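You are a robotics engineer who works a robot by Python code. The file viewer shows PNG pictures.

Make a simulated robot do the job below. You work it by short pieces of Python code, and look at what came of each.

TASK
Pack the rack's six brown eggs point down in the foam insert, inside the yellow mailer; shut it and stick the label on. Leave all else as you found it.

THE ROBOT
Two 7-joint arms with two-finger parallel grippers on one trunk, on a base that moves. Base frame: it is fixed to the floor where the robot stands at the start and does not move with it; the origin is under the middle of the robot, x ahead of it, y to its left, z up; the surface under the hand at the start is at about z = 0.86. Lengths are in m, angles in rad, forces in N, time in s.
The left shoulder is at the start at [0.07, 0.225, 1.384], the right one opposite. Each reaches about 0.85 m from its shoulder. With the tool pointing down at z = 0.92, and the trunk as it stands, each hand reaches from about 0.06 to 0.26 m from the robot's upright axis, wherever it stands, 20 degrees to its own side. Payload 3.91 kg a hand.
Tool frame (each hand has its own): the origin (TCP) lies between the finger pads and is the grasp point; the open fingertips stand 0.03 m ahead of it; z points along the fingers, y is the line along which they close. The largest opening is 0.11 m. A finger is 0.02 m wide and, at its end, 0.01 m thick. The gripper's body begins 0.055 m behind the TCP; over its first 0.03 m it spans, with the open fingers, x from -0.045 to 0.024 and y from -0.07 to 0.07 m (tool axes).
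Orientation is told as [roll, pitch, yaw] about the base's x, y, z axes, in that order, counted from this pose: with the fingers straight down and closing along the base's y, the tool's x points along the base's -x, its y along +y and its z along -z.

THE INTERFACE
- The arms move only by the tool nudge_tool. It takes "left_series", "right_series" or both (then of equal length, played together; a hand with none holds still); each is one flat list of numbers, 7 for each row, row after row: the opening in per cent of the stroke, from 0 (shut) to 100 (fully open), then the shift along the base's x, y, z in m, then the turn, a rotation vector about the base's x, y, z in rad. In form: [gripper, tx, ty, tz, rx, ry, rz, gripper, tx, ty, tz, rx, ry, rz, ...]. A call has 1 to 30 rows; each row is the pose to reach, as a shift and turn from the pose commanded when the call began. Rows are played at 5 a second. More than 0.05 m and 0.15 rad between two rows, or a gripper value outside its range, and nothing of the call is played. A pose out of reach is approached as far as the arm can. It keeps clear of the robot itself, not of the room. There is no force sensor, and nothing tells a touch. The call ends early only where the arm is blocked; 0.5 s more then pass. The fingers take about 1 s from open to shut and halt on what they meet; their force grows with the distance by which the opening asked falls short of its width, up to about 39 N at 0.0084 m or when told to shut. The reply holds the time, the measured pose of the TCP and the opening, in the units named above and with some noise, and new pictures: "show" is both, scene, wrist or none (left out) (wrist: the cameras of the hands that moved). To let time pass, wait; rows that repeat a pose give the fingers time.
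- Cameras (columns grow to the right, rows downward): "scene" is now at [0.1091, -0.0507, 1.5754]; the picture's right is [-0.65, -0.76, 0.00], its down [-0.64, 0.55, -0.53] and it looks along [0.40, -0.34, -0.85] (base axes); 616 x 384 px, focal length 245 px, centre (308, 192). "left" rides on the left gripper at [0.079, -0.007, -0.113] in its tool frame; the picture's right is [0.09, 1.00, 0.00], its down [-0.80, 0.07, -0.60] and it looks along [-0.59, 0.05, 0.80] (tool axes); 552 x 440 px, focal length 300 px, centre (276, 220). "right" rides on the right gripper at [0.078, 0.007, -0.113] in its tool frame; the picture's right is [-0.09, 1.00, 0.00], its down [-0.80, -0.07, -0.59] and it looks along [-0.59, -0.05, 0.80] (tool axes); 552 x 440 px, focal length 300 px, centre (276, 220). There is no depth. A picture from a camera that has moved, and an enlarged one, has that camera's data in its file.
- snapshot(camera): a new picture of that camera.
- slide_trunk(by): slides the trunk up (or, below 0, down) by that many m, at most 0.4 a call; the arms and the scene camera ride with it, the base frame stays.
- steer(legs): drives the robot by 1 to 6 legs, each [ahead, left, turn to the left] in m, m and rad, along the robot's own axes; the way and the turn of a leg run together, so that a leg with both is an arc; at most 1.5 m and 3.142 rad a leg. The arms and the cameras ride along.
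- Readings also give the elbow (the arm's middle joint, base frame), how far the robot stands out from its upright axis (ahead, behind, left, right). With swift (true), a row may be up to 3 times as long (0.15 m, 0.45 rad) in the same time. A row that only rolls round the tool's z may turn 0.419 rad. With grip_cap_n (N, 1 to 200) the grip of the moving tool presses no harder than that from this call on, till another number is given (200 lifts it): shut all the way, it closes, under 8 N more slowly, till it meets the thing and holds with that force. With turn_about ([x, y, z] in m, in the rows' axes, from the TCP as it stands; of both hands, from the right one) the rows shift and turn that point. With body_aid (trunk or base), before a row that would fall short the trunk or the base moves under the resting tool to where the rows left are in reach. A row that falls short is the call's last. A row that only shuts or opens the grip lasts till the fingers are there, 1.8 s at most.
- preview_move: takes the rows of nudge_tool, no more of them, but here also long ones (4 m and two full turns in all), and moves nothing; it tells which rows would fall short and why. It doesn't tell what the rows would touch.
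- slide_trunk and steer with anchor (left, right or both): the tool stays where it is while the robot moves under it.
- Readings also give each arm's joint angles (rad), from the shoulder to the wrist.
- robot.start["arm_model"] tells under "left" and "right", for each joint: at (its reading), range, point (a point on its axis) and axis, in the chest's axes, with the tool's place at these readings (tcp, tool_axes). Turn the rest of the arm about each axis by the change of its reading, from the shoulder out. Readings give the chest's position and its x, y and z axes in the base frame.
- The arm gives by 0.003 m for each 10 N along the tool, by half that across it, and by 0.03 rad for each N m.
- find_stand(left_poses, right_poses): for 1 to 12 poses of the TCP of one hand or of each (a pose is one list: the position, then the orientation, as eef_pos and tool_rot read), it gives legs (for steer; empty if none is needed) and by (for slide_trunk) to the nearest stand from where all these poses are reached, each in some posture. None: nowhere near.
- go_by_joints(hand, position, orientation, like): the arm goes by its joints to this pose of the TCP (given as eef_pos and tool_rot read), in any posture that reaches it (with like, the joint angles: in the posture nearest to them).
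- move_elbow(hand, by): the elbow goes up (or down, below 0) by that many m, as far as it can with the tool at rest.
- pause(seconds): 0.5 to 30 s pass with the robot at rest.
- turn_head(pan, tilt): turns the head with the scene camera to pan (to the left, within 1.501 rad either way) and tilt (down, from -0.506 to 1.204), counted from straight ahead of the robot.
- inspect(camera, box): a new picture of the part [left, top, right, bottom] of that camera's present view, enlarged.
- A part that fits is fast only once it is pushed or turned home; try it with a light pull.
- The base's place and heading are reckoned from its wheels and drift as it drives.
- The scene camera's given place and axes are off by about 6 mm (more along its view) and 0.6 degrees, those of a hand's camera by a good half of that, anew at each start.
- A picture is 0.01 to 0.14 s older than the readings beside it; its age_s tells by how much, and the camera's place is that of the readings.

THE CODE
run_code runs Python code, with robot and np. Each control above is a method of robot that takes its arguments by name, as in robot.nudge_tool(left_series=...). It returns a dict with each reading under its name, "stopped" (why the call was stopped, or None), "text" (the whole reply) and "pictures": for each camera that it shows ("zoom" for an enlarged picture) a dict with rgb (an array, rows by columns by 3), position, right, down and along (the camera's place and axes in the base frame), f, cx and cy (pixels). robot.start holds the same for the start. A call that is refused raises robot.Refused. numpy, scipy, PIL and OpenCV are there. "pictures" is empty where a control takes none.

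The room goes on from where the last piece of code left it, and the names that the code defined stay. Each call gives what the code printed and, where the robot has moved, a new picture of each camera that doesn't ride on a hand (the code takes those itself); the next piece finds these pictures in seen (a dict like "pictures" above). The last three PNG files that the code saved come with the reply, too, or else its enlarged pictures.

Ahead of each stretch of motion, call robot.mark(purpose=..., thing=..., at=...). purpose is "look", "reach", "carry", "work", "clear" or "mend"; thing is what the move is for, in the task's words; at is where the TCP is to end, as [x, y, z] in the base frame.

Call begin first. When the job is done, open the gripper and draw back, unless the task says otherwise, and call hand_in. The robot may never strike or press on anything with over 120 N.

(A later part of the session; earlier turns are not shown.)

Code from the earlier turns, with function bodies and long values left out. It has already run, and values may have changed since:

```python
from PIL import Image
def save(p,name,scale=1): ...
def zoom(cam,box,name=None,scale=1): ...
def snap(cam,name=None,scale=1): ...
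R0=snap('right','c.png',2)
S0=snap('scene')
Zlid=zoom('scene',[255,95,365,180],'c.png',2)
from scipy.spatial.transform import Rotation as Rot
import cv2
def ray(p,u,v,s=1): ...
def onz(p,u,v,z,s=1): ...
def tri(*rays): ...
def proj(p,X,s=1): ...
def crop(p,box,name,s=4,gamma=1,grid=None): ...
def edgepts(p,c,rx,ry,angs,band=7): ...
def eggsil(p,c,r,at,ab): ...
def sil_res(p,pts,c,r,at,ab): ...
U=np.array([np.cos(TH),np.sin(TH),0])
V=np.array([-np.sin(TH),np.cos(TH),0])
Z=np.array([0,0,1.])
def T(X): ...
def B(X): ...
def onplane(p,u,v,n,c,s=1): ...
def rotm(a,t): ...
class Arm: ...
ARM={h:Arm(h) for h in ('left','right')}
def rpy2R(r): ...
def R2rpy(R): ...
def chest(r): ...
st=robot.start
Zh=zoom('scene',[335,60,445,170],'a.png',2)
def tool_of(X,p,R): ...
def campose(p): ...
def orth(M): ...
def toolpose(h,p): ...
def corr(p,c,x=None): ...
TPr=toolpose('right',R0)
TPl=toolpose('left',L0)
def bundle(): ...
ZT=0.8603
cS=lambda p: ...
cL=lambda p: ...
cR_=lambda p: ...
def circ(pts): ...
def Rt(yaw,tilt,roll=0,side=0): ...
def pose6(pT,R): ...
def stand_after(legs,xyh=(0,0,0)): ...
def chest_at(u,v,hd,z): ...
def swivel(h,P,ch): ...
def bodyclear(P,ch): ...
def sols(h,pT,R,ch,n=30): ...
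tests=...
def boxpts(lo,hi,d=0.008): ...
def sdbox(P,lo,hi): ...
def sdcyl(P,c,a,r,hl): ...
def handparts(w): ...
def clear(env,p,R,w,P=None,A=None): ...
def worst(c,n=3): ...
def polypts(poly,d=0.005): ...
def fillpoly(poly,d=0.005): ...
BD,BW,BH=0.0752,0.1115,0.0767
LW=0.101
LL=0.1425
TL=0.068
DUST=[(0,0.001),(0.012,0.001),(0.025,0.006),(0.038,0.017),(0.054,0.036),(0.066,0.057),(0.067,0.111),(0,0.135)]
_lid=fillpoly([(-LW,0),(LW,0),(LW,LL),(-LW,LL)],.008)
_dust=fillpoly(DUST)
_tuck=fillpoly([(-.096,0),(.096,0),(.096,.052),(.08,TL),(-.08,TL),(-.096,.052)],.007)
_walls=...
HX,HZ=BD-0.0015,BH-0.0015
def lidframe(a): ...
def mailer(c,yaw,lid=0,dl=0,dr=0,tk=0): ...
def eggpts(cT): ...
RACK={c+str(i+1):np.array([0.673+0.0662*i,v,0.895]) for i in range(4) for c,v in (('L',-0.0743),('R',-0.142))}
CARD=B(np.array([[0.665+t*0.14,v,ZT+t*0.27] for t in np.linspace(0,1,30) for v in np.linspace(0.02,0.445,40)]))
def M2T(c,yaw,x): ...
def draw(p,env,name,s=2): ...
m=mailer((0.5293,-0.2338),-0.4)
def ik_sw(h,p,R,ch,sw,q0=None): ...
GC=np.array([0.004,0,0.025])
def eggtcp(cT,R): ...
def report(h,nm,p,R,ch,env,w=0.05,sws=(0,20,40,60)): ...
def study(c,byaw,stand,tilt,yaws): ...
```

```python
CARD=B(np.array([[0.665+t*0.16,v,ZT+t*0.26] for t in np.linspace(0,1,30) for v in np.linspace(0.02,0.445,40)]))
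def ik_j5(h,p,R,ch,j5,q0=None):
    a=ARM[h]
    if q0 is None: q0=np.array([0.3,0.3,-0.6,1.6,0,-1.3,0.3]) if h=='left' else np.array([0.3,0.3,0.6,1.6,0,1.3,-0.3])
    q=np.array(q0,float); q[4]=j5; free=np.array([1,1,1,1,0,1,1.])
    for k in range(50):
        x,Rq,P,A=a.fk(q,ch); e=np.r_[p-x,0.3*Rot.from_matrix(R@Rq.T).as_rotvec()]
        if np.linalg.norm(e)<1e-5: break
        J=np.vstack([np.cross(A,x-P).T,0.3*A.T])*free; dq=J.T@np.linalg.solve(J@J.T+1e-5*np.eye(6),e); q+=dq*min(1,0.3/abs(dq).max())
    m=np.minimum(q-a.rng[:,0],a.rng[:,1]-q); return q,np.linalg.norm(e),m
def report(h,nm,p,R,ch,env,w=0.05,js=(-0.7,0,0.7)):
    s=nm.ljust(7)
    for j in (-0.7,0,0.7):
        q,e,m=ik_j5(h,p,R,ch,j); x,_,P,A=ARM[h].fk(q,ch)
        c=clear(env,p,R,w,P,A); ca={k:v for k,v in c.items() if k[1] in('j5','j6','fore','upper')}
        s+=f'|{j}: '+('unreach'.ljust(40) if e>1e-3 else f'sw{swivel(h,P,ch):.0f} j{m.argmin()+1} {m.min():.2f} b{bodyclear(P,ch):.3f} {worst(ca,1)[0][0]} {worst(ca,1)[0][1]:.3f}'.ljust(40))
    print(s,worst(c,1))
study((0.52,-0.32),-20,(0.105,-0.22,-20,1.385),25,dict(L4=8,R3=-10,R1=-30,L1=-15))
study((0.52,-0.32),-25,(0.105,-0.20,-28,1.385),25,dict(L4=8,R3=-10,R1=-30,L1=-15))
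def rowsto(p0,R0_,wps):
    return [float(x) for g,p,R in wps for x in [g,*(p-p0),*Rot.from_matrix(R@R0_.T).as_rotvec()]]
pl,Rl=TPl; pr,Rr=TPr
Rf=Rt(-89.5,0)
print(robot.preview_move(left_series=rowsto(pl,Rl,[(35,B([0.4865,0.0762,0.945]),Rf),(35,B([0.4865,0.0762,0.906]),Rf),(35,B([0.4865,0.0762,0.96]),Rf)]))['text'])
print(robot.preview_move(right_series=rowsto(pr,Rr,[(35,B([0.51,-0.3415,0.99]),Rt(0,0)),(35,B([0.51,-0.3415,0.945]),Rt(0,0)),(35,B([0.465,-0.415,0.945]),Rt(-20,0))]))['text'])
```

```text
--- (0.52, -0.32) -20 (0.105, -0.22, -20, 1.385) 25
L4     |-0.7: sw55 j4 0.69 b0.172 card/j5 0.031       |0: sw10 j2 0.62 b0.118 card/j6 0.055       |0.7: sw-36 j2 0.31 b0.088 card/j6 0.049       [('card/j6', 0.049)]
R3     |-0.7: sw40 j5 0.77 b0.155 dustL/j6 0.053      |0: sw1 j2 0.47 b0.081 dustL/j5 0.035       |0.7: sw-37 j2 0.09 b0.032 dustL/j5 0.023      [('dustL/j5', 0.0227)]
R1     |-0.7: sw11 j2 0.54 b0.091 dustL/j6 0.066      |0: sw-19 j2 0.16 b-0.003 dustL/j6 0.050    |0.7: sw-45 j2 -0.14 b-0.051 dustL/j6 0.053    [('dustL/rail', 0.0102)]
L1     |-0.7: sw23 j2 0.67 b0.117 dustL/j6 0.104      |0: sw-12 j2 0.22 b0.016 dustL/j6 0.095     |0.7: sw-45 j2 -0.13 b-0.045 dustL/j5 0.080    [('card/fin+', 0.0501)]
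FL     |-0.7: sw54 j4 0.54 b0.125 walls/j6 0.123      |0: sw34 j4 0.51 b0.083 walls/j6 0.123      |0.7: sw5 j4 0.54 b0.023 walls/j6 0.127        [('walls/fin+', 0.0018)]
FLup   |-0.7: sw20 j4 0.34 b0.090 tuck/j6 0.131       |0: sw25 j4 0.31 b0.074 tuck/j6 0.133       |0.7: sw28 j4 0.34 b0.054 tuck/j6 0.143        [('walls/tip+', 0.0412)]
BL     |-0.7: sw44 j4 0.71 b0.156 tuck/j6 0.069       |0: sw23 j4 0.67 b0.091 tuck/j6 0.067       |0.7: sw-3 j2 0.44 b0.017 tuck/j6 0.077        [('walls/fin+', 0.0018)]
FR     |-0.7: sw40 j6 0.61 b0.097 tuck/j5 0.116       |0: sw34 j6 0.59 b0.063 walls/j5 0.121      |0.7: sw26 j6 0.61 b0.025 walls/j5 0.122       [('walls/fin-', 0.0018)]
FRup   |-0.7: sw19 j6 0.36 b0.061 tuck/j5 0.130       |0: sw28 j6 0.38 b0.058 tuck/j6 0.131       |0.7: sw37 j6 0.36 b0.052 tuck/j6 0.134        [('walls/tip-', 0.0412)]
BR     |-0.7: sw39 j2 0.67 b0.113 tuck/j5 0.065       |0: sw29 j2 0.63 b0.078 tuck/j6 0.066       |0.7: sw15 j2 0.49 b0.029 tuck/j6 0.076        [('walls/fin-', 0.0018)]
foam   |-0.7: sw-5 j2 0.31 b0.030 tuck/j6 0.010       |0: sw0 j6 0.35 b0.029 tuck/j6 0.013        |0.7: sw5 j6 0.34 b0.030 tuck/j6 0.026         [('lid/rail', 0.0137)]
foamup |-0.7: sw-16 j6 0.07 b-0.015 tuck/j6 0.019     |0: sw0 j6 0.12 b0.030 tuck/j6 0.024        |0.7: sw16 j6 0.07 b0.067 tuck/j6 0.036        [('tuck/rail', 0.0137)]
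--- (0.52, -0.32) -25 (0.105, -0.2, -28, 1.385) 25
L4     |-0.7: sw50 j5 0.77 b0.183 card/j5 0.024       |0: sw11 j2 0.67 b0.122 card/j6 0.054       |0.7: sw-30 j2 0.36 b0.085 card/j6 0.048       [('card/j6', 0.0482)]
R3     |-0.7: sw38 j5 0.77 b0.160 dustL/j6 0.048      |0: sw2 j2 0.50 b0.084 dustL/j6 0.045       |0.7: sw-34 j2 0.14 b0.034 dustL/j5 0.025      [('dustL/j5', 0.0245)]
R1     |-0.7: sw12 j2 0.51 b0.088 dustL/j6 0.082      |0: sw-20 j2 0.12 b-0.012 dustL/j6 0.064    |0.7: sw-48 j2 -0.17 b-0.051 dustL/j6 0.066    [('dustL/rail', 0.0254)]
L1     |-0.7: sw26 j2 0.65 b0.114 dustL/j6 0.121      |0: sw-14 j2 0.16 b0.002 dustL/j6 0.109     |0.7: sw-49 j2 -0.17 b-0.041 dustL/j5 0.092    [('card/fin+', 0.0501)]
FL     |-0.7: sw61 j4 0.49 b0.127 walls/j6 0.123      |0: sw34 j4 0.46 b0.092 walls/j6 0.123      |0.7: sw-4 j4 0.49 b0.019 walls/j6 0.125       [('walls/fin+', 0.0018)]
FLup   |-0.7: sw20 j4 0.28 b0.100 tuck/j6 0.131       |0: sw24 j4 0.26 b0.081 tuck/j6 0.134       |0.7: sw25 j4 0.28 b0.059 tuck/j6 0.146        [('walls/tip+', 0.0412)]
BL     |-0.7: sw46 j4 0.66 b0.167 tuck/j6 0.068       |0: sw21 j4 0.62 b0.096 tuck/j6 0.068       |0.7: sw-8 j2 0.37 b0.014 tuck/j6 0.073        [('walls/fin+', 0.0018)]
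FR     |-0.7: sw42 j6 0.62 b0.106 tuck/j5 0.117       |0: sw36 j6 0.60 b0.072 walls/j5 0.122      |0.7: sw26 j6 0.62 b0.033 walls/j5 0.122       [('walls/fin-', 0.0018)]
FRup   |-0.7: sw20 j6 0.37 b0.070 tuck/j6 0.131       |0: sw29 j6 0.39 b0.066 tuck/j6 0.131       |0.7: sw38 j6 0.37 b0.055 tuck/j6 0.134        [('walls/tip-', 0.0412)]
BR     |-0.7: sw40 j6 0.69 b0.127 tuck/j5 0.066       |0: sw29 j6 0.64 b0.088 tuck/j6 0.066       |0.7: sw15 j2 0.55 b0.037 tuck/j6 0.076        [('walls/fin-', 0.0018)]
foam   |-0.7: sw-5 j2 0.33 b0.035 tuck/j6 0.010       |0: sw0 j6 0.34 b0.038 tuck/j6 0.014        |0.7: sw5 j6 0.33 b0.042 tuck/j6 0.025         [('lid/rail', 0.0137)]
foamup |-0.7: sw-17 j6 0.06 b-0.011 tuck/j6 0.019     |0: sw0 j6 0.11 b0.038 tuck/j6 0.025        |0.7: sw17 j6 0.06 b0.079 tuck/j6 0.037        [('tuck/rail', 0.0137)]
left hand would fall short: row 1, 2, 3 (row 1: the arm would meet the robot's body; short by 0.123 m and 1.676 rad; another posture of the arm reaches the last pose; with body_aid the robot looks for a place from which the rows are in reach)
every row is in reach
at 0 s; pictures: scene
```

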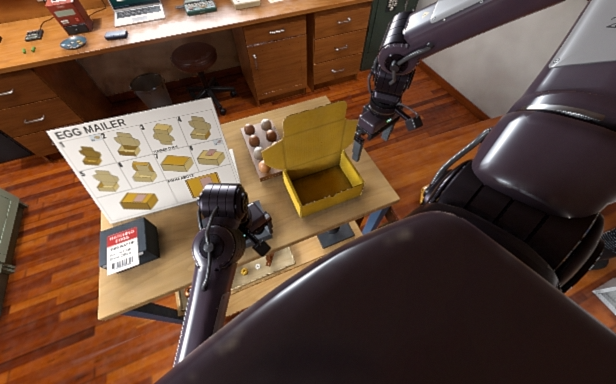

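```python
def pv(h,wps,p0=None,R0_=None):
    p0,R0_=(pl,Rl) if h=='left' else (pr,Rr)
    t=robot.preview_move(**{h+'_series':rowsto(p0,R0_,wps)})['text']; print(t[:200]); return t
f0=B([0.4865,0.0762,0.945]);f1=B([0.4865,0.0762,0.906])
print(f0,pl)
pv('left',[(35,pl,Rf)])
pv('left',[(35,pl+[0,0.03,0],Rl),(35,pl+[0.06,0.03,-0.03],Rl),(35,f0,Rl),(35,f1,Rl)])
pv('left',[(35,f0,Rl),(35,f1,Rl)])
pv('left',[(35,pl+[0,0.02,-0.03],Rt(-20,0)),(35,pl+[0.06,0.02,-0.05],Rt(-60,0)),(35,f0,Rf),(35,f1,Rf)])
pv('left',[(35,pl+[0,0.0,-0.03],Rt(40,0)),(35,f0,Rt(90,0)),(35,f1,Rt(90,0))])
pv('right',[(35,B([0.48,-0.1,1.05]),Rt(60,0)),(35,f0,Rt(90,0)),(35,f1,Rt(90,0))])
for nm,p in (('f0',f0),('f1',f1)): report('left',nm,p,Rf,chest(st),{'card':CARD})
```

```text
[ 0.4865 -0.0762  0.945 ] [ 0.3688 -0.0741  1.015 ]
left hand would fall short: row 1 (row 1: the arm would meet the robot's body; short by 0.001 m and 1.641 rad; another posture of the arm reaches the last pose; with body_aid the robot looks for a pla
left hand would fall short: row 3, 4 (row 3: the arm would meet the robot's body; short by 0.077 m and 0.0 rad; another posture of the arm reaches the last pose; with body_aid the robot looks for a pl
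left hand would fall short: row 1, 2 (row 1: the arm would meet the robot's body; short by 0.092 m and 0.0 rad; another posture of the arm reaches the last pose; with body_aid the robot looks for a pl
left hand would fall short: row 1, 2, 3, 4 (row 1: the arm would meet the robot's body; short by 0.022 m and 0.401 rad; another posture of the arm reaches the last pose; with body_aid the robot looks 
left hand would fall short: row 2, 3 (row 2: the arm would meet the robot's body; short by 0.09 m and 0.628 rad; another posture of the arm reaches the last pose; with body_aid the robot looks for a p
right hand would fall short: row 2, 3 (row 2: joint 1, 2 at its end (1 is at the shoulder); short by 0.154 m and 0.384 rad; another posture of the arm reaches the last pose; with body_aid the robot lo
f0     |-0.7: sw-3 j2 0.12 b0.017 card/j6 0.235       |0: sw0 j2 0.13 b0.012 card/j6 0.244        |0.7: sw3 j2 0.09 b0.007 card/j6 0.245         [('card/tip+', 0.1535)]
f1     |-0.7: sw3 j2 0.16 b0.027 card/j6 0.214        |0: sw0 j2 0.13 b0.012 card/j6 0.223        |0.7: sw-3 j2 0.03 b-0.004 card/j6 0.223       [('card/fin+', 0.1427)]
at 0 s; pictures: scene
```

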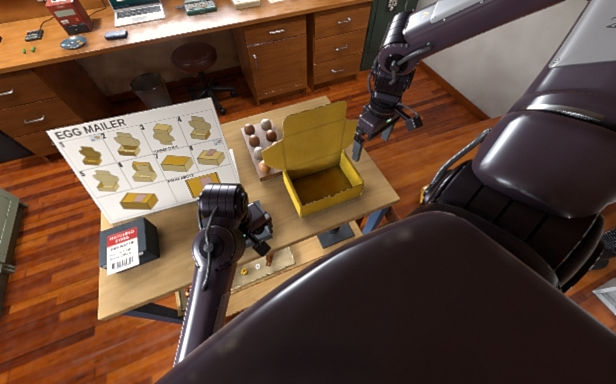

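```python
for tilt in (4,8,12):
    Rf=Rt(-89.5,tilt); c=B([0.4865,0.0762,0.8935])
    f1=c-Rf@[0,0,0.018]; f0=f1+[0,0,0.04]
    Rm=Rot.from_matrix
    Ra=rotm(U,-np.radians(tilt))@Rl
    print(tilt,Ra[:,2]@V, Rf[:,2]@V)
    pv('left',[(35,pl+[0.01,0.02,0],Ra),(35,(pl+f0)/2+[0,0.015,0.01],rotm(U,-np.radians(tilt))@Rt(-35,0)),(35,f0,Rf),(35,f1,Rf),(35,f0+[0,0,0.05],Rf)])
    report('left','f1',f1,Rf,chest(st),{'card':CARD})
    report('left','f0',f0,Rf,chest(st),{'card':CARD})
```

```text
4 -0.06952393880748768 -0.06975381763135091
left hand would fall short: row 2, 3, 4, 5 (row 2: the arm would meet the robot's body; short by 0.047 m and 0.82 rad; another posture of the arm reaches the last pose; with body_aid the robot looks f
f1     |-0.7: sw-2 j2 0.15 b0.022 card/j6 0.217       |0: sw-5 j2 0.11 b0.005 card/j6 0.227       |0.7: sw-7 j2 0.02 b-0.009 card/j6 0.226       [('card/fin+', 0.1443)]
f0     |-0.7: sw-8 j2 0.10 b0.011 card/j6 0.238       |0: sw-4 j2 0.11 b0.004 card/j6 0.247       |0.7: sw-1 j2 0.07 b0.002 card/j6 0.248        [('card/tip+', 0.1558)]
8 -0.13894226456234485 -0.13916780167483112
left hand would fall short: row 1, 2, 3, 4, 5 (row 1: the arm would meet the robot's body; short by 0.011 m and 0.07 rad; another posture of the arm reaches the last pose; with body_aid the robot look
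f1     |-0.7: sw-6 j2 0.13 b0.018 card/j6 0.216       |0: sw-9 j2 0.09 b-0.003 card/j6 0.227      |0.7: sw-13 j2 -0.01 b-0.016 card/j6 0.224     [('card/fin+', 0.1441)]
f0     |-0.7: sw-12 j2 0.08 b0.005 card/j6 0.237      |0: sw-9 j2 0.08 b-0.004 card/j6 0.247      |0.7: sw-6 j2 0.05 b-0.006 card/j6 0.247       [('card/tip+', 0.1556)]
12 -0.20768367757068193 -0.20790377417765005
left hand would fall short: row 1, 2, 3, 4, 5 (row 1: the arm would meet the robot's body; short by 0.016 m and 0.157 rad; another posture of the arm reaches the last pose; with body_aid the robot loo
f1     |-0.7: sw-10 j2 0.11 b0.013 card/j6 0.215      |0: sw-14 j2 0.06 b-0.011 card/j6 0.226     |0.7: sw-18 j2 -0.04 b-0.021 card/j6 0.222     [('card/fin+', 0.1438)]
f0     |-0.7: sw-16 j2 0.05 b-0.002 card/j6 0.236     |0: sw-14 j2 0.05 b-0.013 card/j6 0.247     |0.7: sw-11 j2 0.02 b-0.013 card/j6 0.245      [('card/tip+', 0.1554)]
at 0 s; pictures: scene
```

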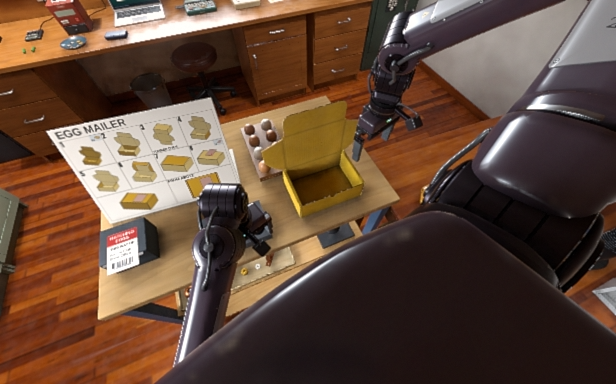

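```python
for tilt in (-3,-5,-8,-12):
    Rf=Rt(-89.5,tilt); c=B([0.4865,0.0762,0.8935])
    f1=c-Rf@[0,0,0.018]; f0=f1+[0,0,0.04]
    Ra=rotm(U,-np.radians(tilt))@Rt(10,0)
    print(tilt)
    pv('left',[(35,pl+[0.015,0.015,0],Ra),(35,(pl+f0)/2+[0,0.01,0.01],rotm(U,-np.radians(tilt))@Rt(-35,0)),(35,f0,Rf),(35,f1,Rf),(35,f0+[0,0,0.05],Rf)])
    report('left','f1',f1,Rf,chest(st),{'card':CARD})
```

```text
-3
left hand would fall short: row 2, 3, 4, 5 (row 2: the arm would meet the robot's body; short by 0.043 m and 0.681 rad; another posture of the arm reaches the last pose; with body_aid the robot looks 
f1     |-0.7: sw5 j2 0.16 b0.027 card/j6 0.217        |0: sw3 j2 0.14 b0.016 card/j6 0.226        |0.7: sw1 j2 0.05 b0.001 card/j6 0.227         [('card/fin+', 0.1441)]
-5
left hand would fall short: row 2, 3, 4, 5 (row 2: the arm would meet the robot's body; short by 0.041 m and 0.646 rad; another posture of the arm reaches the last pose; with body_aid the robot looks 
f1     |-0.7: sw7 j2 0.15 b0.028 card/j6 0.216        |0: sw5 j2 0.14 b0.018 card/j6 0.225        |0.7: sw4 j2 0.05 b0.003 card/j6 0.227         [('card/fin+', 0.144)]
-8
left hand would fall short: row 2, 3, 4, 5 (row 2: the arm would meet the robot's body; short by 0.04 m and 0.628 rad; another posture of the arm reaches the last pose; with body_aid the robot looks f
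f1     |-0.7: sw10 j2 0.15 b0.029 card/j6 0.216       |0: sw9 j2 0.15 b0.020 card/j6 0.224        |0.7: sw7 j2 0.06 b0.005 card/j6 0.226         [('card/fin+', 0.1438)]
-12
left hand would fall short: row 1, 2, 3, 4, 5 (row 1: joint 6 at its end (1 is at the shoulder); short by 0.003 m and 0.035 rad; another posture of the arm reaches the last pose; with body_aid the rob
f1     |-0.7: sw13 j2 0.14 b0.030 card/j6 0.214       |0: sw12 j2 0.14 b0.022 card/j6 0.222       |0.7: sw12 j2 0.05 b0.007 card/j6 0.226        [('card/fin+', 0.1435)]
at 0 s; pictures: scene
```

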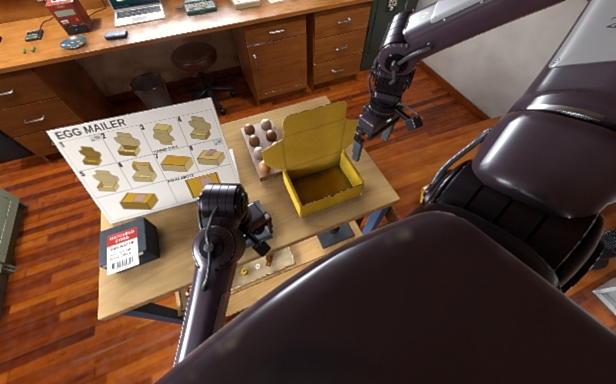

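```python
from scipy.interpolate import PchipInterpolator
LOG=[]; last=dict(st); G={'left':100.,'right':100.}
def cur(h):
    p=robot.snapshot(camera=h)['pictures'][h]; return toolpose(h,p)
def gp(w): return 100*w/0.11
def path(p0,R0_,g0,wps,acc=0.35):
    """wps: (g,p,R,vmax); returns rows of (g,p,R) at 5 Hz"""
    Ps=[p0]+[np.array(w[1]) for w in wps]; Rs=[R0_]+[w[2] for w in wps]; Gs=[g0]+[w[0] for w in wps]
    Rm=Rs[len(Rs)//2] if len(Rs)>2 else Rs[0]
    rv=[Rot.from_matrix(R@Rm.T).as_rotvec() for R in Rs]
    d=[max(np.linalg.norm(Ps[i+1]-Ps[i]),0.3*Rot.from_matrix(Rs[i+1]@Rs[i].T).magnitude(),1e-4) for i in range(len(wps))]
    s=np.r_[0,np.cumsum(d)]
    F=PchipInterpolator(s,np.c_[T(np.array(Ps)),np.array(rv),Gs])
    ss=np.linspace(0,s[-1],600); X=F(ss); RR=Rot.from_rotvec(X[:,3:6])
    dl=np.maximum(np.maximum(np.linalg.norm(np.diff(X[:,:3],axis=0),axis=1),0.3*(RR[1:]*RR[:-1].inv()).magnitude()),1e-7)
    vm=np.array([wps[min(len(wps)-1,np.searchsorted(s,x,side='right')-1)][3] for x in ss],float); vm[0]=min(vm[0],0.03); vm[-1]=min(vm[-1],0.015)
    for i in range(1,600): vm[i]=min(vm[i],np.sqrt(vm[i-1]**2+2*acc*dl[i-1]))
    for i in range(598,-1,-1): vm[i]=min(vm[i],np.sqrt(vm[i+1]**2+2*acc*dl[i]))
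    t=np.r_[0,np.cumsum(dl*2/(vm[1:]+vm[:-1]))]; n=max(1,int(np.ceil(t[-1]/0.2)))
    Y=F(np.interp(np.linspace(0,t[-1],n+1)[1:],t,ss))
    return [(float(np.clip(y[6],0,100)),B(y[:3]),Rot.from_rotvec(y[3:6]).as_matrix()@Rm) for y in Y]
def status(r):
    for h in ('left','right'):
        print(h,'T',T(r[h+'_eef_pos']),'w',r[h+'_gripper_width'],'q',r[h+'_joint angles'])
    print('t',r['t'],'stopped',r['stopped'],'chest',r['chest position'],r['robot x, y, heading'])
def play(plans,show='none',dry=False,**kw):
    """plans: {hand:(p0,R0,rows)}"""
    global last
    n=max(len(v[2]) for v in plans.values())
    plans={h:(p,R,list(rows)+[rows[-1]]*(n-len(rows))) for h,(p,R,rows) in plans.items()}
    if dry:
        idx=list(range(n)) if n<=30 else sorted(set(np.linspace(0,n-1,30).round().astype(int)))
        t=robot.preview_move(**{h+'_series':rowsto(p,R,[rows[i] for i in idx]) for h,(p,R,rows) in plans.items()})['text']; print(n,'rows:',t); return 'every row' in t
    base={h:(p,R) for h,(p,R,_) in plans.items()}
    nch=int(np.ceil(n/30)); cuts=np.linspace(0,n,nch+1).round().astype(int)
    for a,b in zip(cuts[:-1],cuts[1:]):
        prev=last
        r=robot.nudge_tool(show=show,**{h+'_series':rowsto(*base[h],plans[h][2][a:b]) for h in plans},**kw); last=r
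        LOG.append((prev,{h:(base[h],plans[h][2][a:b]) for h in plans},r))
        for h in plans: G[h]=plans[h][2][b-1][0]; base[h]=plans[h][2][b-1][1:]; CMD[h]=base[h]
        if r['stopped'] or 'short' in r['text']: print('!!',r['text']); break
    status(r); return r
CMD={'left':TPl,'right':TPr}
def plan(h,wps,frm=None,acc=0.35):
    p,R=frm if frm is not None else cur(h); return (p,R,path(p,R,G[h],wps,acc))
def hold(h,g,n=1):
    p,R=CMD[h]; return (p,R,[(g,p,R)]*n)
def mark(purpose,thing,p): robot.mark(purpose=purpose,thing=thing,at=[float(x) for x in p])
def chk(h,rows,env,w=None,n=3):
    out={}
    for i,(g,p,R) in enumerate(rows):
        for k,v in clear(env,p,R,g*0.0011 if w is None else w).items():
            if k not in out or v<out[k][0]: out[k]=(v,i)
    print([(k[0]+'/'+k[1],round(float(v[0]),4),v[1]) for k,v in sorted(out.items(),key=lambda t:t[1][0])[:n]])
c0,y0=(0.5293,-0.2338),0.4; c1,y1=(0.52,-0.325),-22
gM=np.array([-0.02,-0.1075,0.945-ZT])
pg=B(M2T(c0,y0,gM)); Rg=Rt(y0,0)
P1=plan('right',[(40,pg+[0,0,0.04],Rg,0.2),(33,pg,Rg,0.1)])
chk('right',P1[2],mailer(c0,y0))
slide=[(0,B(M2T(np.array(c0)+(np.array(c1)-c0)*s,y0+(y1-y0)*s**1.3,gM))+[0,0,0.0005],Rt(y0+(y1-y0)*s**1.3,0),0.09) for s in (0.33,0.66,1)]
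pe,Re=slide[-1][1:3]
away=[(35,pe+[0,0,0.04],Re,0.15),(35,B([0.36,-0.50,1.04]),Rt(-5,10),0.2)]
play({'right':(P1[0],P1[1],P1[2]+path(pg,Rg,0,slide)+path(pe,Re,35,away))},dry=True)
```

```text
[('walls/tip+', 0.0131, 6), ('walls/fin+', 0.0137, 6), ('walls/tip-', 0.0142, 6)]
23 rows: every row is in reach
at 0 s; pictures: scene
```

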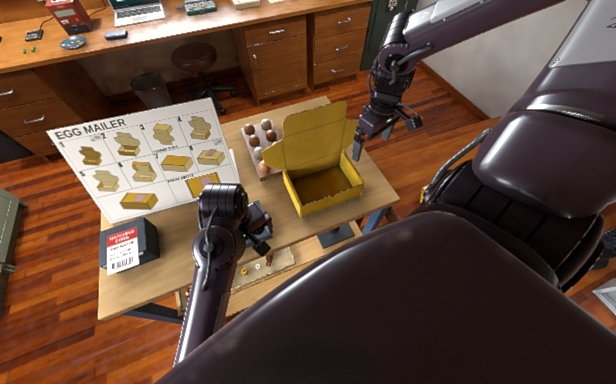

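```python
mark('reach','yellow mailer',pg)
r=play({'right':P1})
R1=snap('right','a.png',2); print(T(toolpose('right',R1)[0]),T(pg),np.degrees(Rot.from_matrix(toolpose('right',R1)[1]@Rg.T).as_rotvec()))
```

```text
left T [0.3731 0.042  1.0153] w 0.1101 q [0.159, -0.113, -0.82, 1.756, 0.105, -1.948, 0.728]
right T [ 0.5085 -0.3417  0.9444] w 0.0364 q [-1.019, 2.056, 0.112, 1.67, -0.595, 0.161, 2.358]
t 2.5 stopped None chest [0.0052, -0.0033, 1.3828] [0.0015, 0.003, -0.002]
[ 0.5086 -0.3415  0.9435] [ 0.5101 -0.3414  0.945 ] [-0.0414 -0.0304 -0.2861]
at 3 s; pictures: scene, a.png
```

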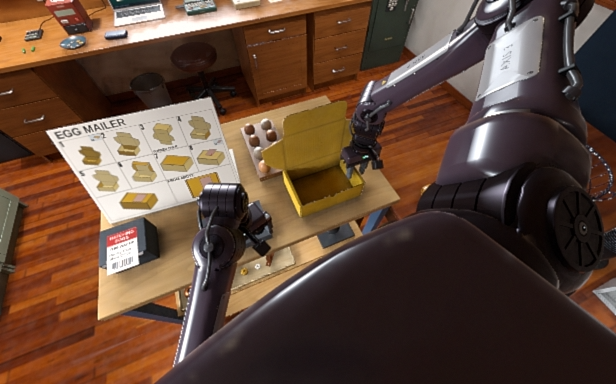

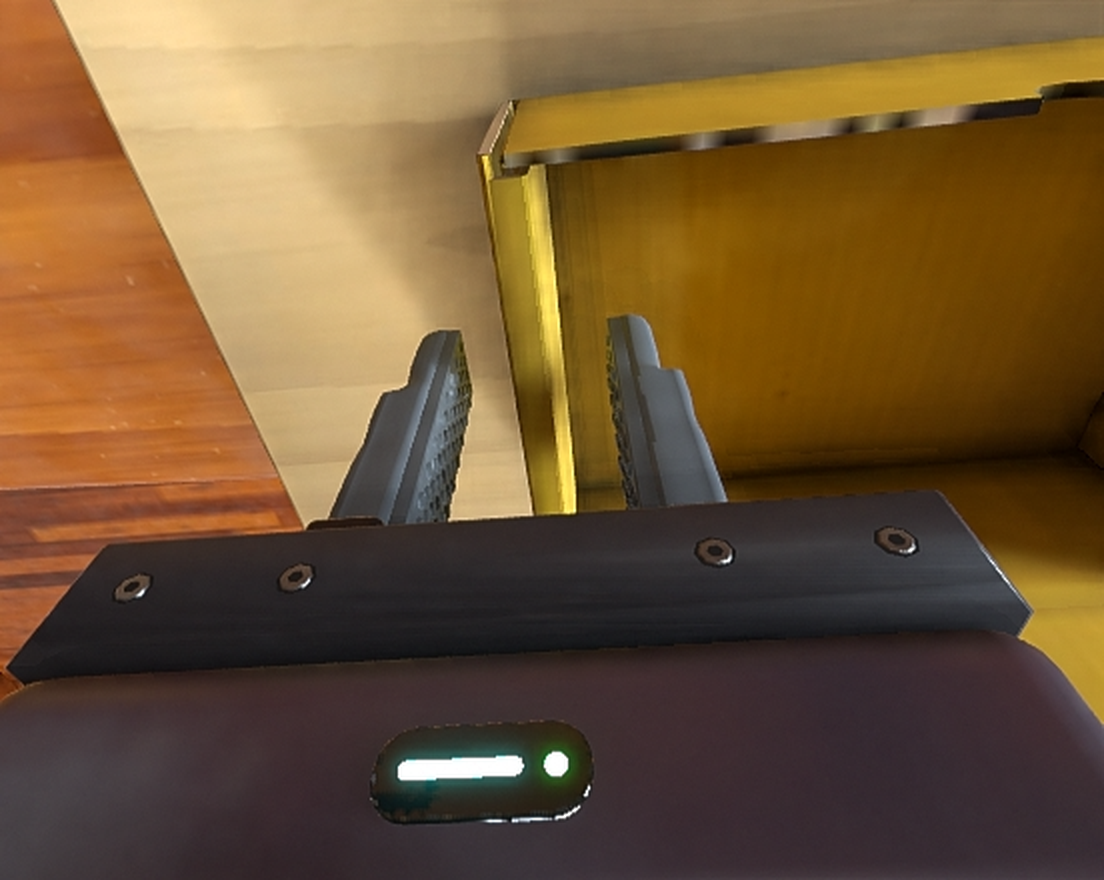

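```python
def simq(h,q,rows,ch,W=np.ones(7),sub=4,null=None):
    a=ARM[h]; q=np.array(q,float); x0,R0_,_,_=a.fk(q,ch); out=[]; pp,Rp=rows[0][1:]; off=x0-pp; Ro=R0_@Rp.T
    for g,p,R in rows[1:]:
        rv=Rot.from_matrix(R@Rp.T).as_rotvec()
        for s in np.arange(1,sub+1)/sub:
            pt=pp+(p-pp)*s+off; Rtt=Ro@Rot.from_rotvec(rv*s).as_matrix()@Rp
            for it in range(2):
                x,Rq,P,A=a.fk(q,ch); e=np.r_[pt-x,0.3*Rot.from_matrix(Rtt@Rq.T).as_rotvec()]
                J=np.vstack([np.cross(A,x-P).T,0.3*A.T]); Ji=(J*W).T@np.linalg.inv((J*W)@J.T+1e-6*np.eye(6)); dq=Ji@e
                if null is not None and it==0: dq+=(np.eye(7)-Ji@J)@null(q)/sub
                q=q+dq
        out.append(q.copy()); pp,Rp=p,R
    return np.array(out)
prev,pl_,r=LOG[-1]; (b,rows)=pl_['right']
print(simq('right',prev['right_joint angles'],[(0,*b)]+rows,chest(prev))[-1],r['right_joint angles'])
print(T(onz(cR_(R1),478,153,.937,2)),T(onz(cR_(R1),545,168,.937,2)),T(onz(cR_(R1),533,512,.937,2)),T(onz(cR_(R1),577,510,.937,2)),T(onz(cR_(R1),1040,112,.937,2)),T(onz(cR_(R1),560,162,.937,2)))
print('floor',T(onz(cR_(R1),1080,447,ZT+.003,2)),T(onz(cR_(R1),730,475,ZT+.003,2)),'FR bot',T(onz(cR_(R1),512,99,ZT,2)))
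rows=path(pg,Rg,0,slide)+path(pe,Re,35,away)
print(simq('right',r['right_joint angles'],[(0,pg,Rg)]+rows,chest(r))[::3])
play({'right':(pg,Rg,rows)},dry=True)
```

```text
[-1.0302  2.076   0.1051  1.6625 -0.576   0.1722  2.3685] [-1.019, 2.056, 0.112, 1.67, -0.595, 0.161, 2.358]
[ 0.4533 -0.3461  0.937 ] [ 0.4569 -0.3342  0.937 ] [ 0.543  -0.3456  0.937 ] [ 0.5433 -0.3337  0.937 ] [ 0.4554 -0.2468  0.937 ] [ 0.4561 -0.3313  0.937 ]
floor [ 0.5961 -0.1314  0.8633] [ 0.5986 -0.2707  0.8633] FR bot [ 0.4543 -0.3441  0.8603]
[[-0.9882  2.0252  0.0838  1.67   -0.6026  0.1585  2.3552]
 [-0.8184  1.8983 -0.0597  1.6753 -0.6493  0.1353  2.3814]
 [-0.5993  1.8382 -0.2816  1.6887 -0.6554  0.124   2.4672]
 [-0.4115  1.9479 -0.482   1.7684 -0.6135  0.1814  2.5478]
 [-0.0973  2.2322 -1.0263  1.991  -0.2624  0.1984  2.3709]
 [-0.0392  2.2909 -1.3084  2.0238 -0.0059  0.1799  2.137 ]]
16 rows: every row is in reach
at 3 s; pictures: scene
```

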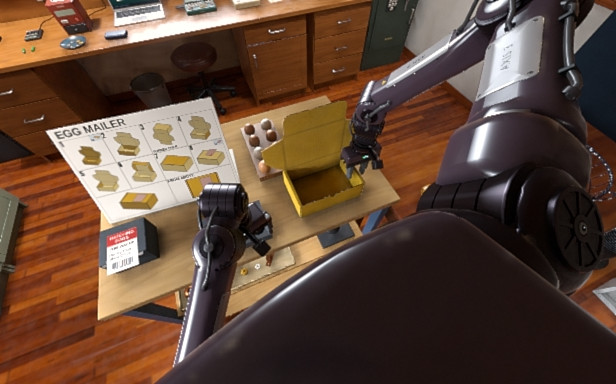

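```python
gM=np.array([-0.0208,-0.1057,0.945-ZT])
c1=(0.52,-0.323)
slide=[(0,B(M2T(np.array(c0)+(np.array(c1)-c0)*s,y0+(y1-y0)*s**1.3,gM))+[0,0,0.001],Rt(y0+(y1-y0)*s**1.3,0),0.09) for s in (0.33,0.66,1)]
pe,Re=slide[-1][1:3]
mark('carry','yellow mailer',pe)
pa,Ra=cur('right'); pa=pa+[0,0,0.0012]
r=play({'right':(pa,Ra,[(0,pa,Ra)]+path(pa,Ra,0,slide))},grip_cap_n=15)
R2=snap('right','a.png',2); Z2=zoom('scene',[235,80,415,215],'b.png',2)
```

```text
left T [0.3731 0.0421 1.0153] w 0.1101 q [0.159, -0.115, -0.819, 1.756, 0.105, -1.95, 0.726]
right T [ 0.4593 -0.4123  0.9479] w 0.0087 q [-0.578, 1.847, -0.302, 1.703, -0.661, 0.122, 2.498]
t 7.0 stopped None chest [0.0047, -0.0037, 1.3826] [0.0015, 0.003, -0.002]
at 7 s; pictures: scene, a.png, b.png
```

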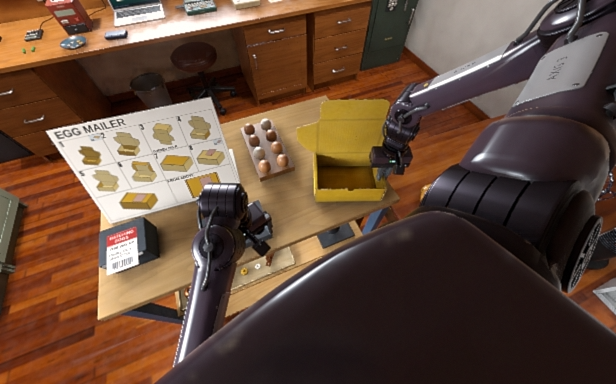

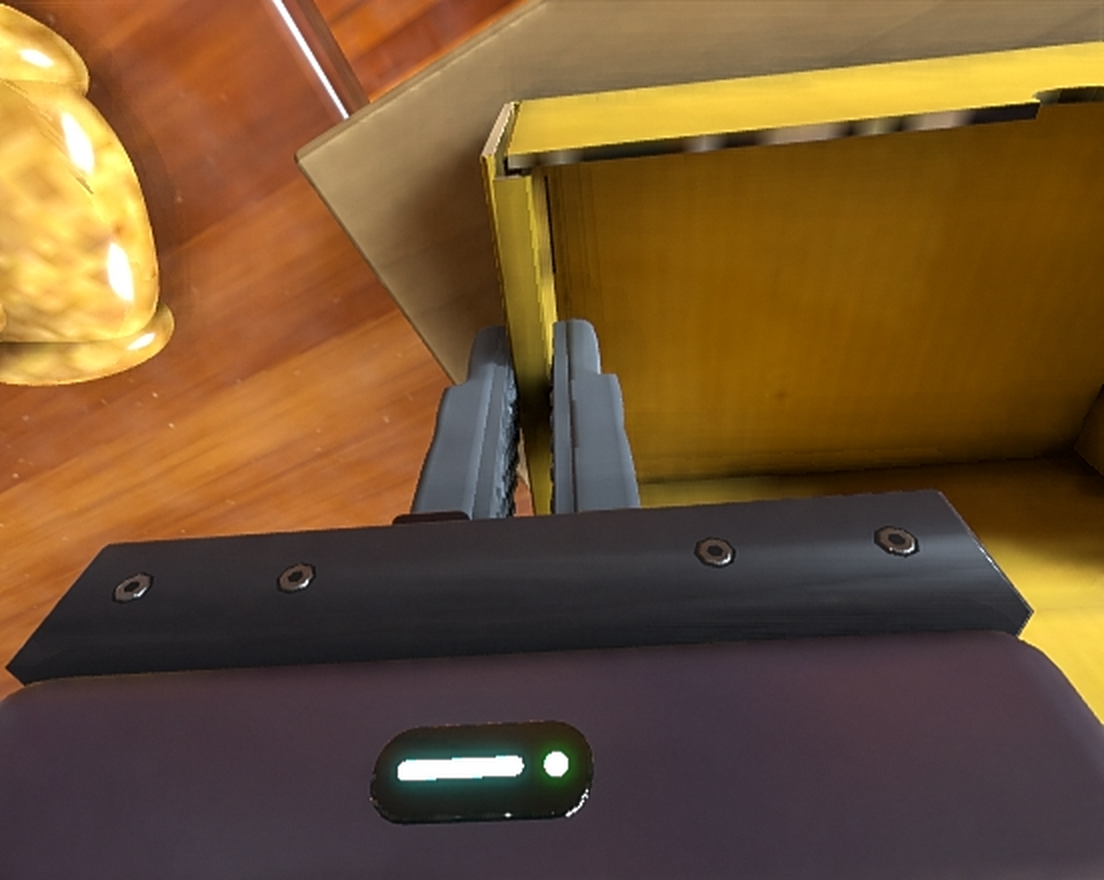

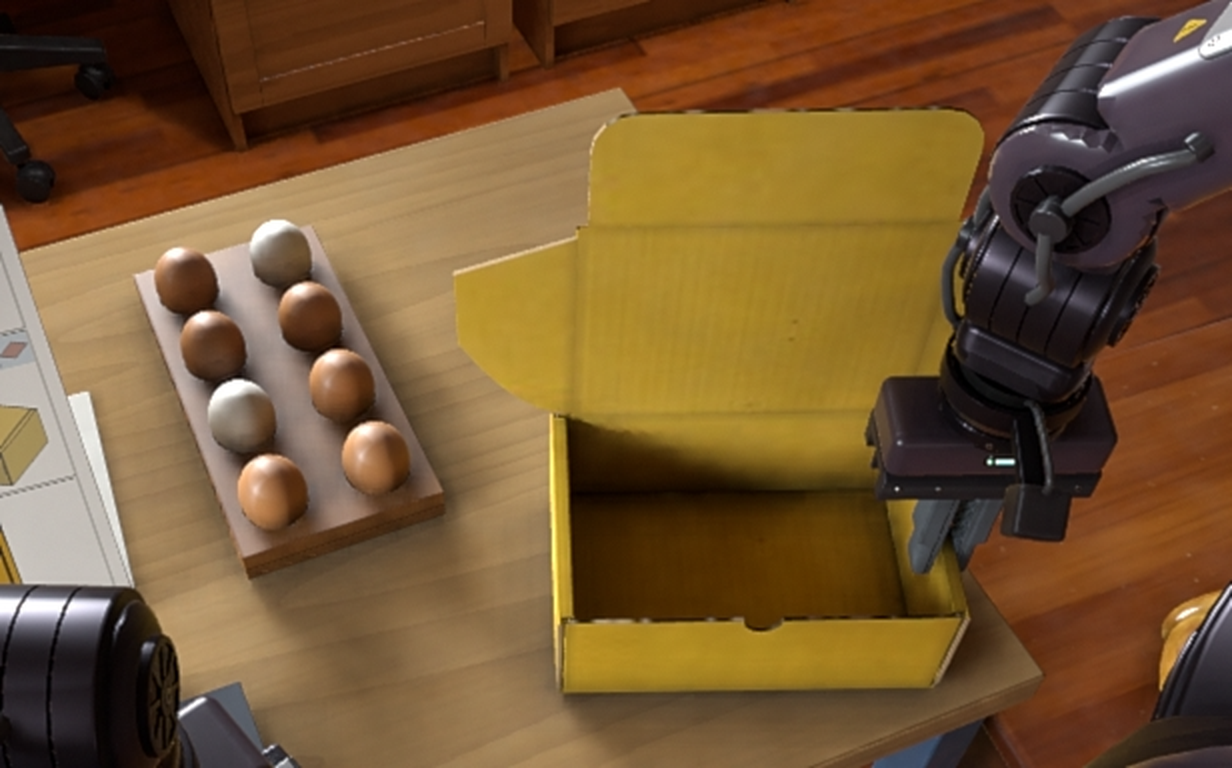

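```python
Z3=zoom('scene',[360,150,480,260],'a.png',2)
R2z=zoom('right',[0,0,250,200],'b.png',2)
E3=zoom('scene',[232,112,296,152]); E4=zoom('scene',[238,140,302,180]); 
S1=snap('scene'); print(campose(S1)[0],campose(S0)[0])
Z4=zoom('scene',[395,20,616,260],'c.png',2)
```

```text
[ 0.1091 -0.0512  1.5742] [ 0.1091 -0.0507  1.5754]
at 7 s; pictures: a.png, b.png, c.png
```

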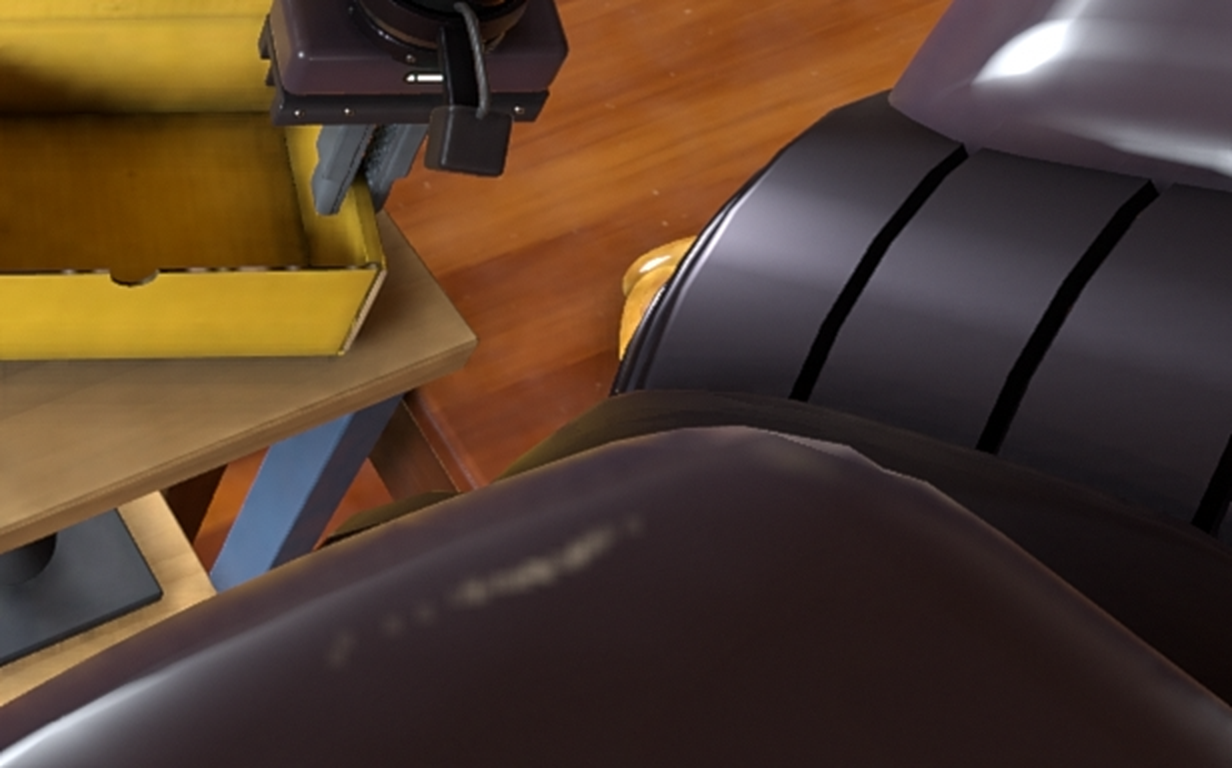

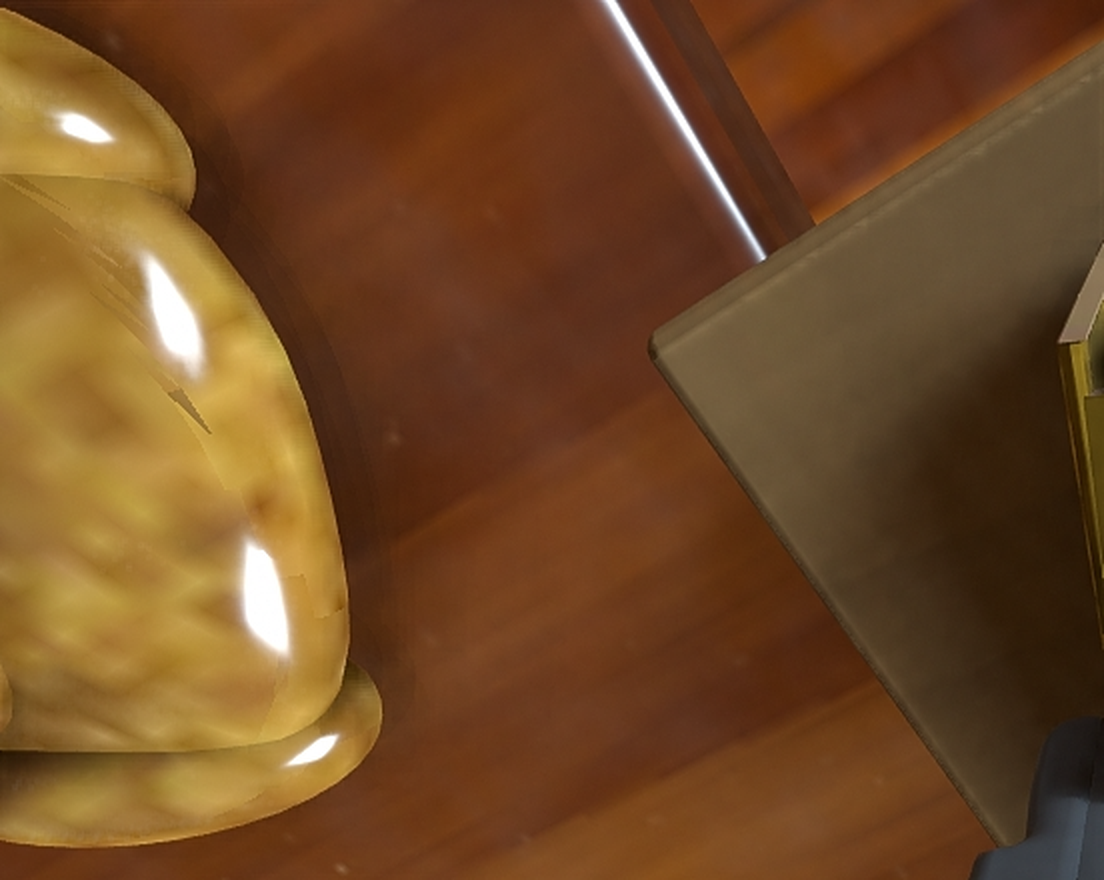

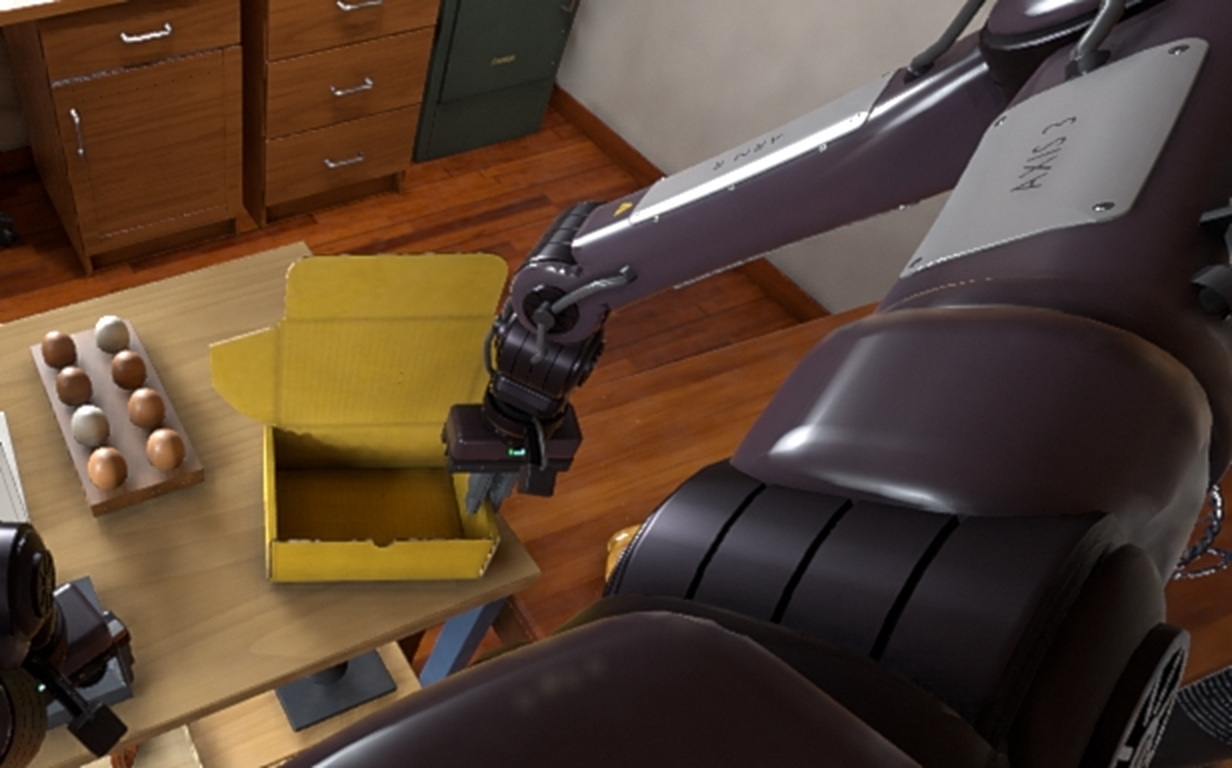

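```python
def lineplane(p,a,b,s=2):
    o,d1=ray(p,*a,s);_,d2=ray(p,*b,s); n=np.cross(d1,d2); n/=np.linalg.norm(n); return n,n@o
n,c=lineplane(cR_(R2z),(608,0),(762,258))
print('left edge',[T(onplane(cS(Z3),*uv,n,c,2)) for uv in [(412,393),(482,484)]])
n,c=lineplane(cR_(R0),(0,269),(330,334))
print('far edge',[T(onplane(cS(Z4),*uv,n,c,2)) for uv in [(600,387),(875,304)]])
print('ornament',T(tri(ray(cR_(R2z),382,710,2),ray(cS(Z3),624,280,2))[0]),tri(ray(cR_(R2z),382,710,2),ray(cS(Z3),624,280,2))[1])
for z in (0.72,0.76): print(z,[T(onz(cR_(R2z),*uv,z,2)) for uv in [(608,0),(762,258),(195,180),(382,710),(0,10),(0,840)]])
```

```text
left edge [array([ 0.4199, -0.4803,  0.7465]), array([ 0.3502, -0.4688,  0.7739])]
far edge [array([ 0.722 , -0.8686,  0.6579]), array([ 0.895 , -1.8905,  0.3521])]
ornament [ 0.4233 -0.6076  0.7789] [0.0014 0.0014]
0.72 [array([ 0.335 , -0.4867,  0.72  ]), array([ 0.3876, -0.4883,  0.72  ]), array([ 0.3182, -0.5911,  0.72  ]), array([ 0.4295, -0.6546,  0.72  ]), array([ 0.2788, -0.6011,  0.72  ]), array([ 0.4084, -0.7902,  0.72  ])]
0.76 [array([ 0.3417, -0.4733,  0.76  ]), array([ 0.388 , -0.4747,  0.76  ]), array([ 0.3268, -0.5654,  0.76  ]), array([ 0.425 , -0.6215,  0.76  ]), array([ 0.2921, -0.5742,  0.76  ]), array([ 0.4064, -0.741 ,  0.76  ])]
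at 7 s; pictures: none, as the robot has not moved
```

```python
for pT,yaw in [([0.5,-0.6,0.95],-40),([0.5,-0.75,0.95],-50),([0.45,-0.85,0.95],-60),([0.45,-0.92,1.0],-60),([0.2,-0.9,0.95],-90),([0.2,-0.97,0.95],-90),([0.1,-1.02,0.95],-90),([0.1,-1.07,0.95],-90)]:
    r=robot.find_stand(left_poses=[pose6(pT,Rt(yaw,40))]); print(pT,r.get('legs'),r.get('by'), stand_after(r['legs']) if r.get('legs') is not None else r['text'])
```

```text
[0.5, -0.6, 0.95] [[0.0, -0.15, 0.0], [0.0, 0.0, -1.047]] -0.2 (array([ 0.0459, -0.1428]), np.float64(-42.18868115019719))
[0.5, -0.75, 0.95] [[-0.3, -0.75, 0.0]] -0.1 (array([-0.0564, -0.8058]), np.float64(17.8))
[0.45, -0.85, 0.95] [[-0.3, -0.75, 0.0]] -0.1 (array([-0.0564, -0.8058]), np.float64(17.8))
[0.45, -0.92, 1.0] [[-0.3, -0.75, 0.0]] -0.1 (array([-0.0564, -0.8058]), np.float64(17.8))
[0.2, -0.9, 0.95] [[-0.375, -0.675, 0.0]] 0.0 (array([-0.1507, -0.7573]), np.float64(17.8))
[0.2, -0.97, 0.95] [[-0.3, -0.75, 0.0]] 0.0 (array([-0.0564, -0.8058]), np.float64(17.8))
[0.1, -1.02, 0.95] [[-0.3, -0.75, 0.0]] 0.0 (array([-0.0564, -0.8058]), np.float64(17.8))
[0.1, -1.07, 0.95] [[-0.375, -0.75, 0.0]] 0.0 (array([-0.1278, -0.8287]), np.float64(17.8))
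at 7 s; pictures: scene
```

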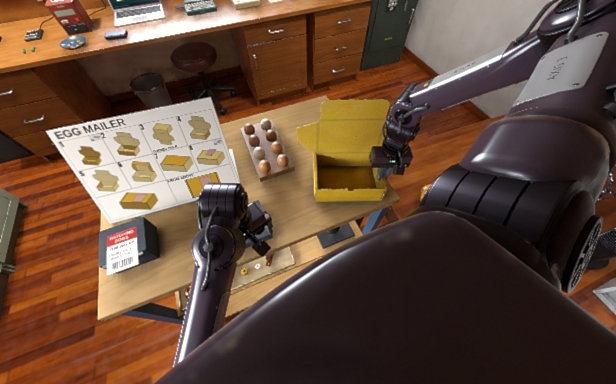

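```python
pa,Ra=CMD['right']
park=B([0.37,-0.50,1.05]); Rp=Rt(-12,8)
away=[(36,pa+[0,0,0.045],Ra,0.15),(36,park,Rp,0.2)]
rows=[(34,pa,Ra)]+path(pa,Ra,34,away)
chk('right',rows,mailer(c1,y1))
if play({'right':(pa,Ra,rows)},dry=True):
    mark('clear','yellow mailer',park)
    r=play({'right':(pa,Ra,rows)})
    R3=snap('right','a.png',2)
    print(simq('right',LOG[-1][0]['right_joint angles'],[(0,pa,Ra)]+rows,chest(r))[-1])
# calibrate my body-clearance figure against the previews that stopped
q0=st['left_joint angles']; ch=chest(st)
f0=B([0.4865,0.0762,0.945])
for rows in ([(0,pl,Rl),(0,pl,rotm(Z,-0.232)@Rl)],[(0,pl,Rl),(0,pl+(f0-pl)*(1-0.092/0.137),Rl)]):
    q=simq('left',q0,rows,ch,sub=10)[-1]; P=ARM['left'].fk(q,ch)[2]; print(q,bodyclear(P,ch),(P[3]-ch[0]))
```

```text
[('walls/tip-', 0.0129, 0), ('walls/fin-', 0.0138, 0), ('walls/tip+', 0.0155, 0)]
9 rows: every row is in reach
left T [0.3729 0.0419 1.0153] w 0.1101 q [0.159, -0.115, -0.817, 1.752, 0.105, -1.946, 0.724]
right T [ 0.3707 -0.5001  1.0494] w 0.0398 q [0.003, 2.29, -1.239, 2.009, -0.155, 0.211, 2.26]
t 10.2 stopped None chest [0.0035, -0.0033, 1.3841] [0.0015, 0.003, -0.002]
[ 0.0019  2.3074 -1.2406  2.017  -0.1466  0.2165  2.2623]
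[ 0.1398 -0.1304 -0.7866  1.755   0.0174 -1.943   0.5463] -0.007170180748899677 [ 0.1214  0.1753 -0.2905]
[ 0.2104 -0.1587 -0.7429  1.5997  0.092  -1.8596  0.6674] 0.007564565265289203 [ 0.142   0.1675 -0.2843]
at 10 s; pictures: scene, a.png
```

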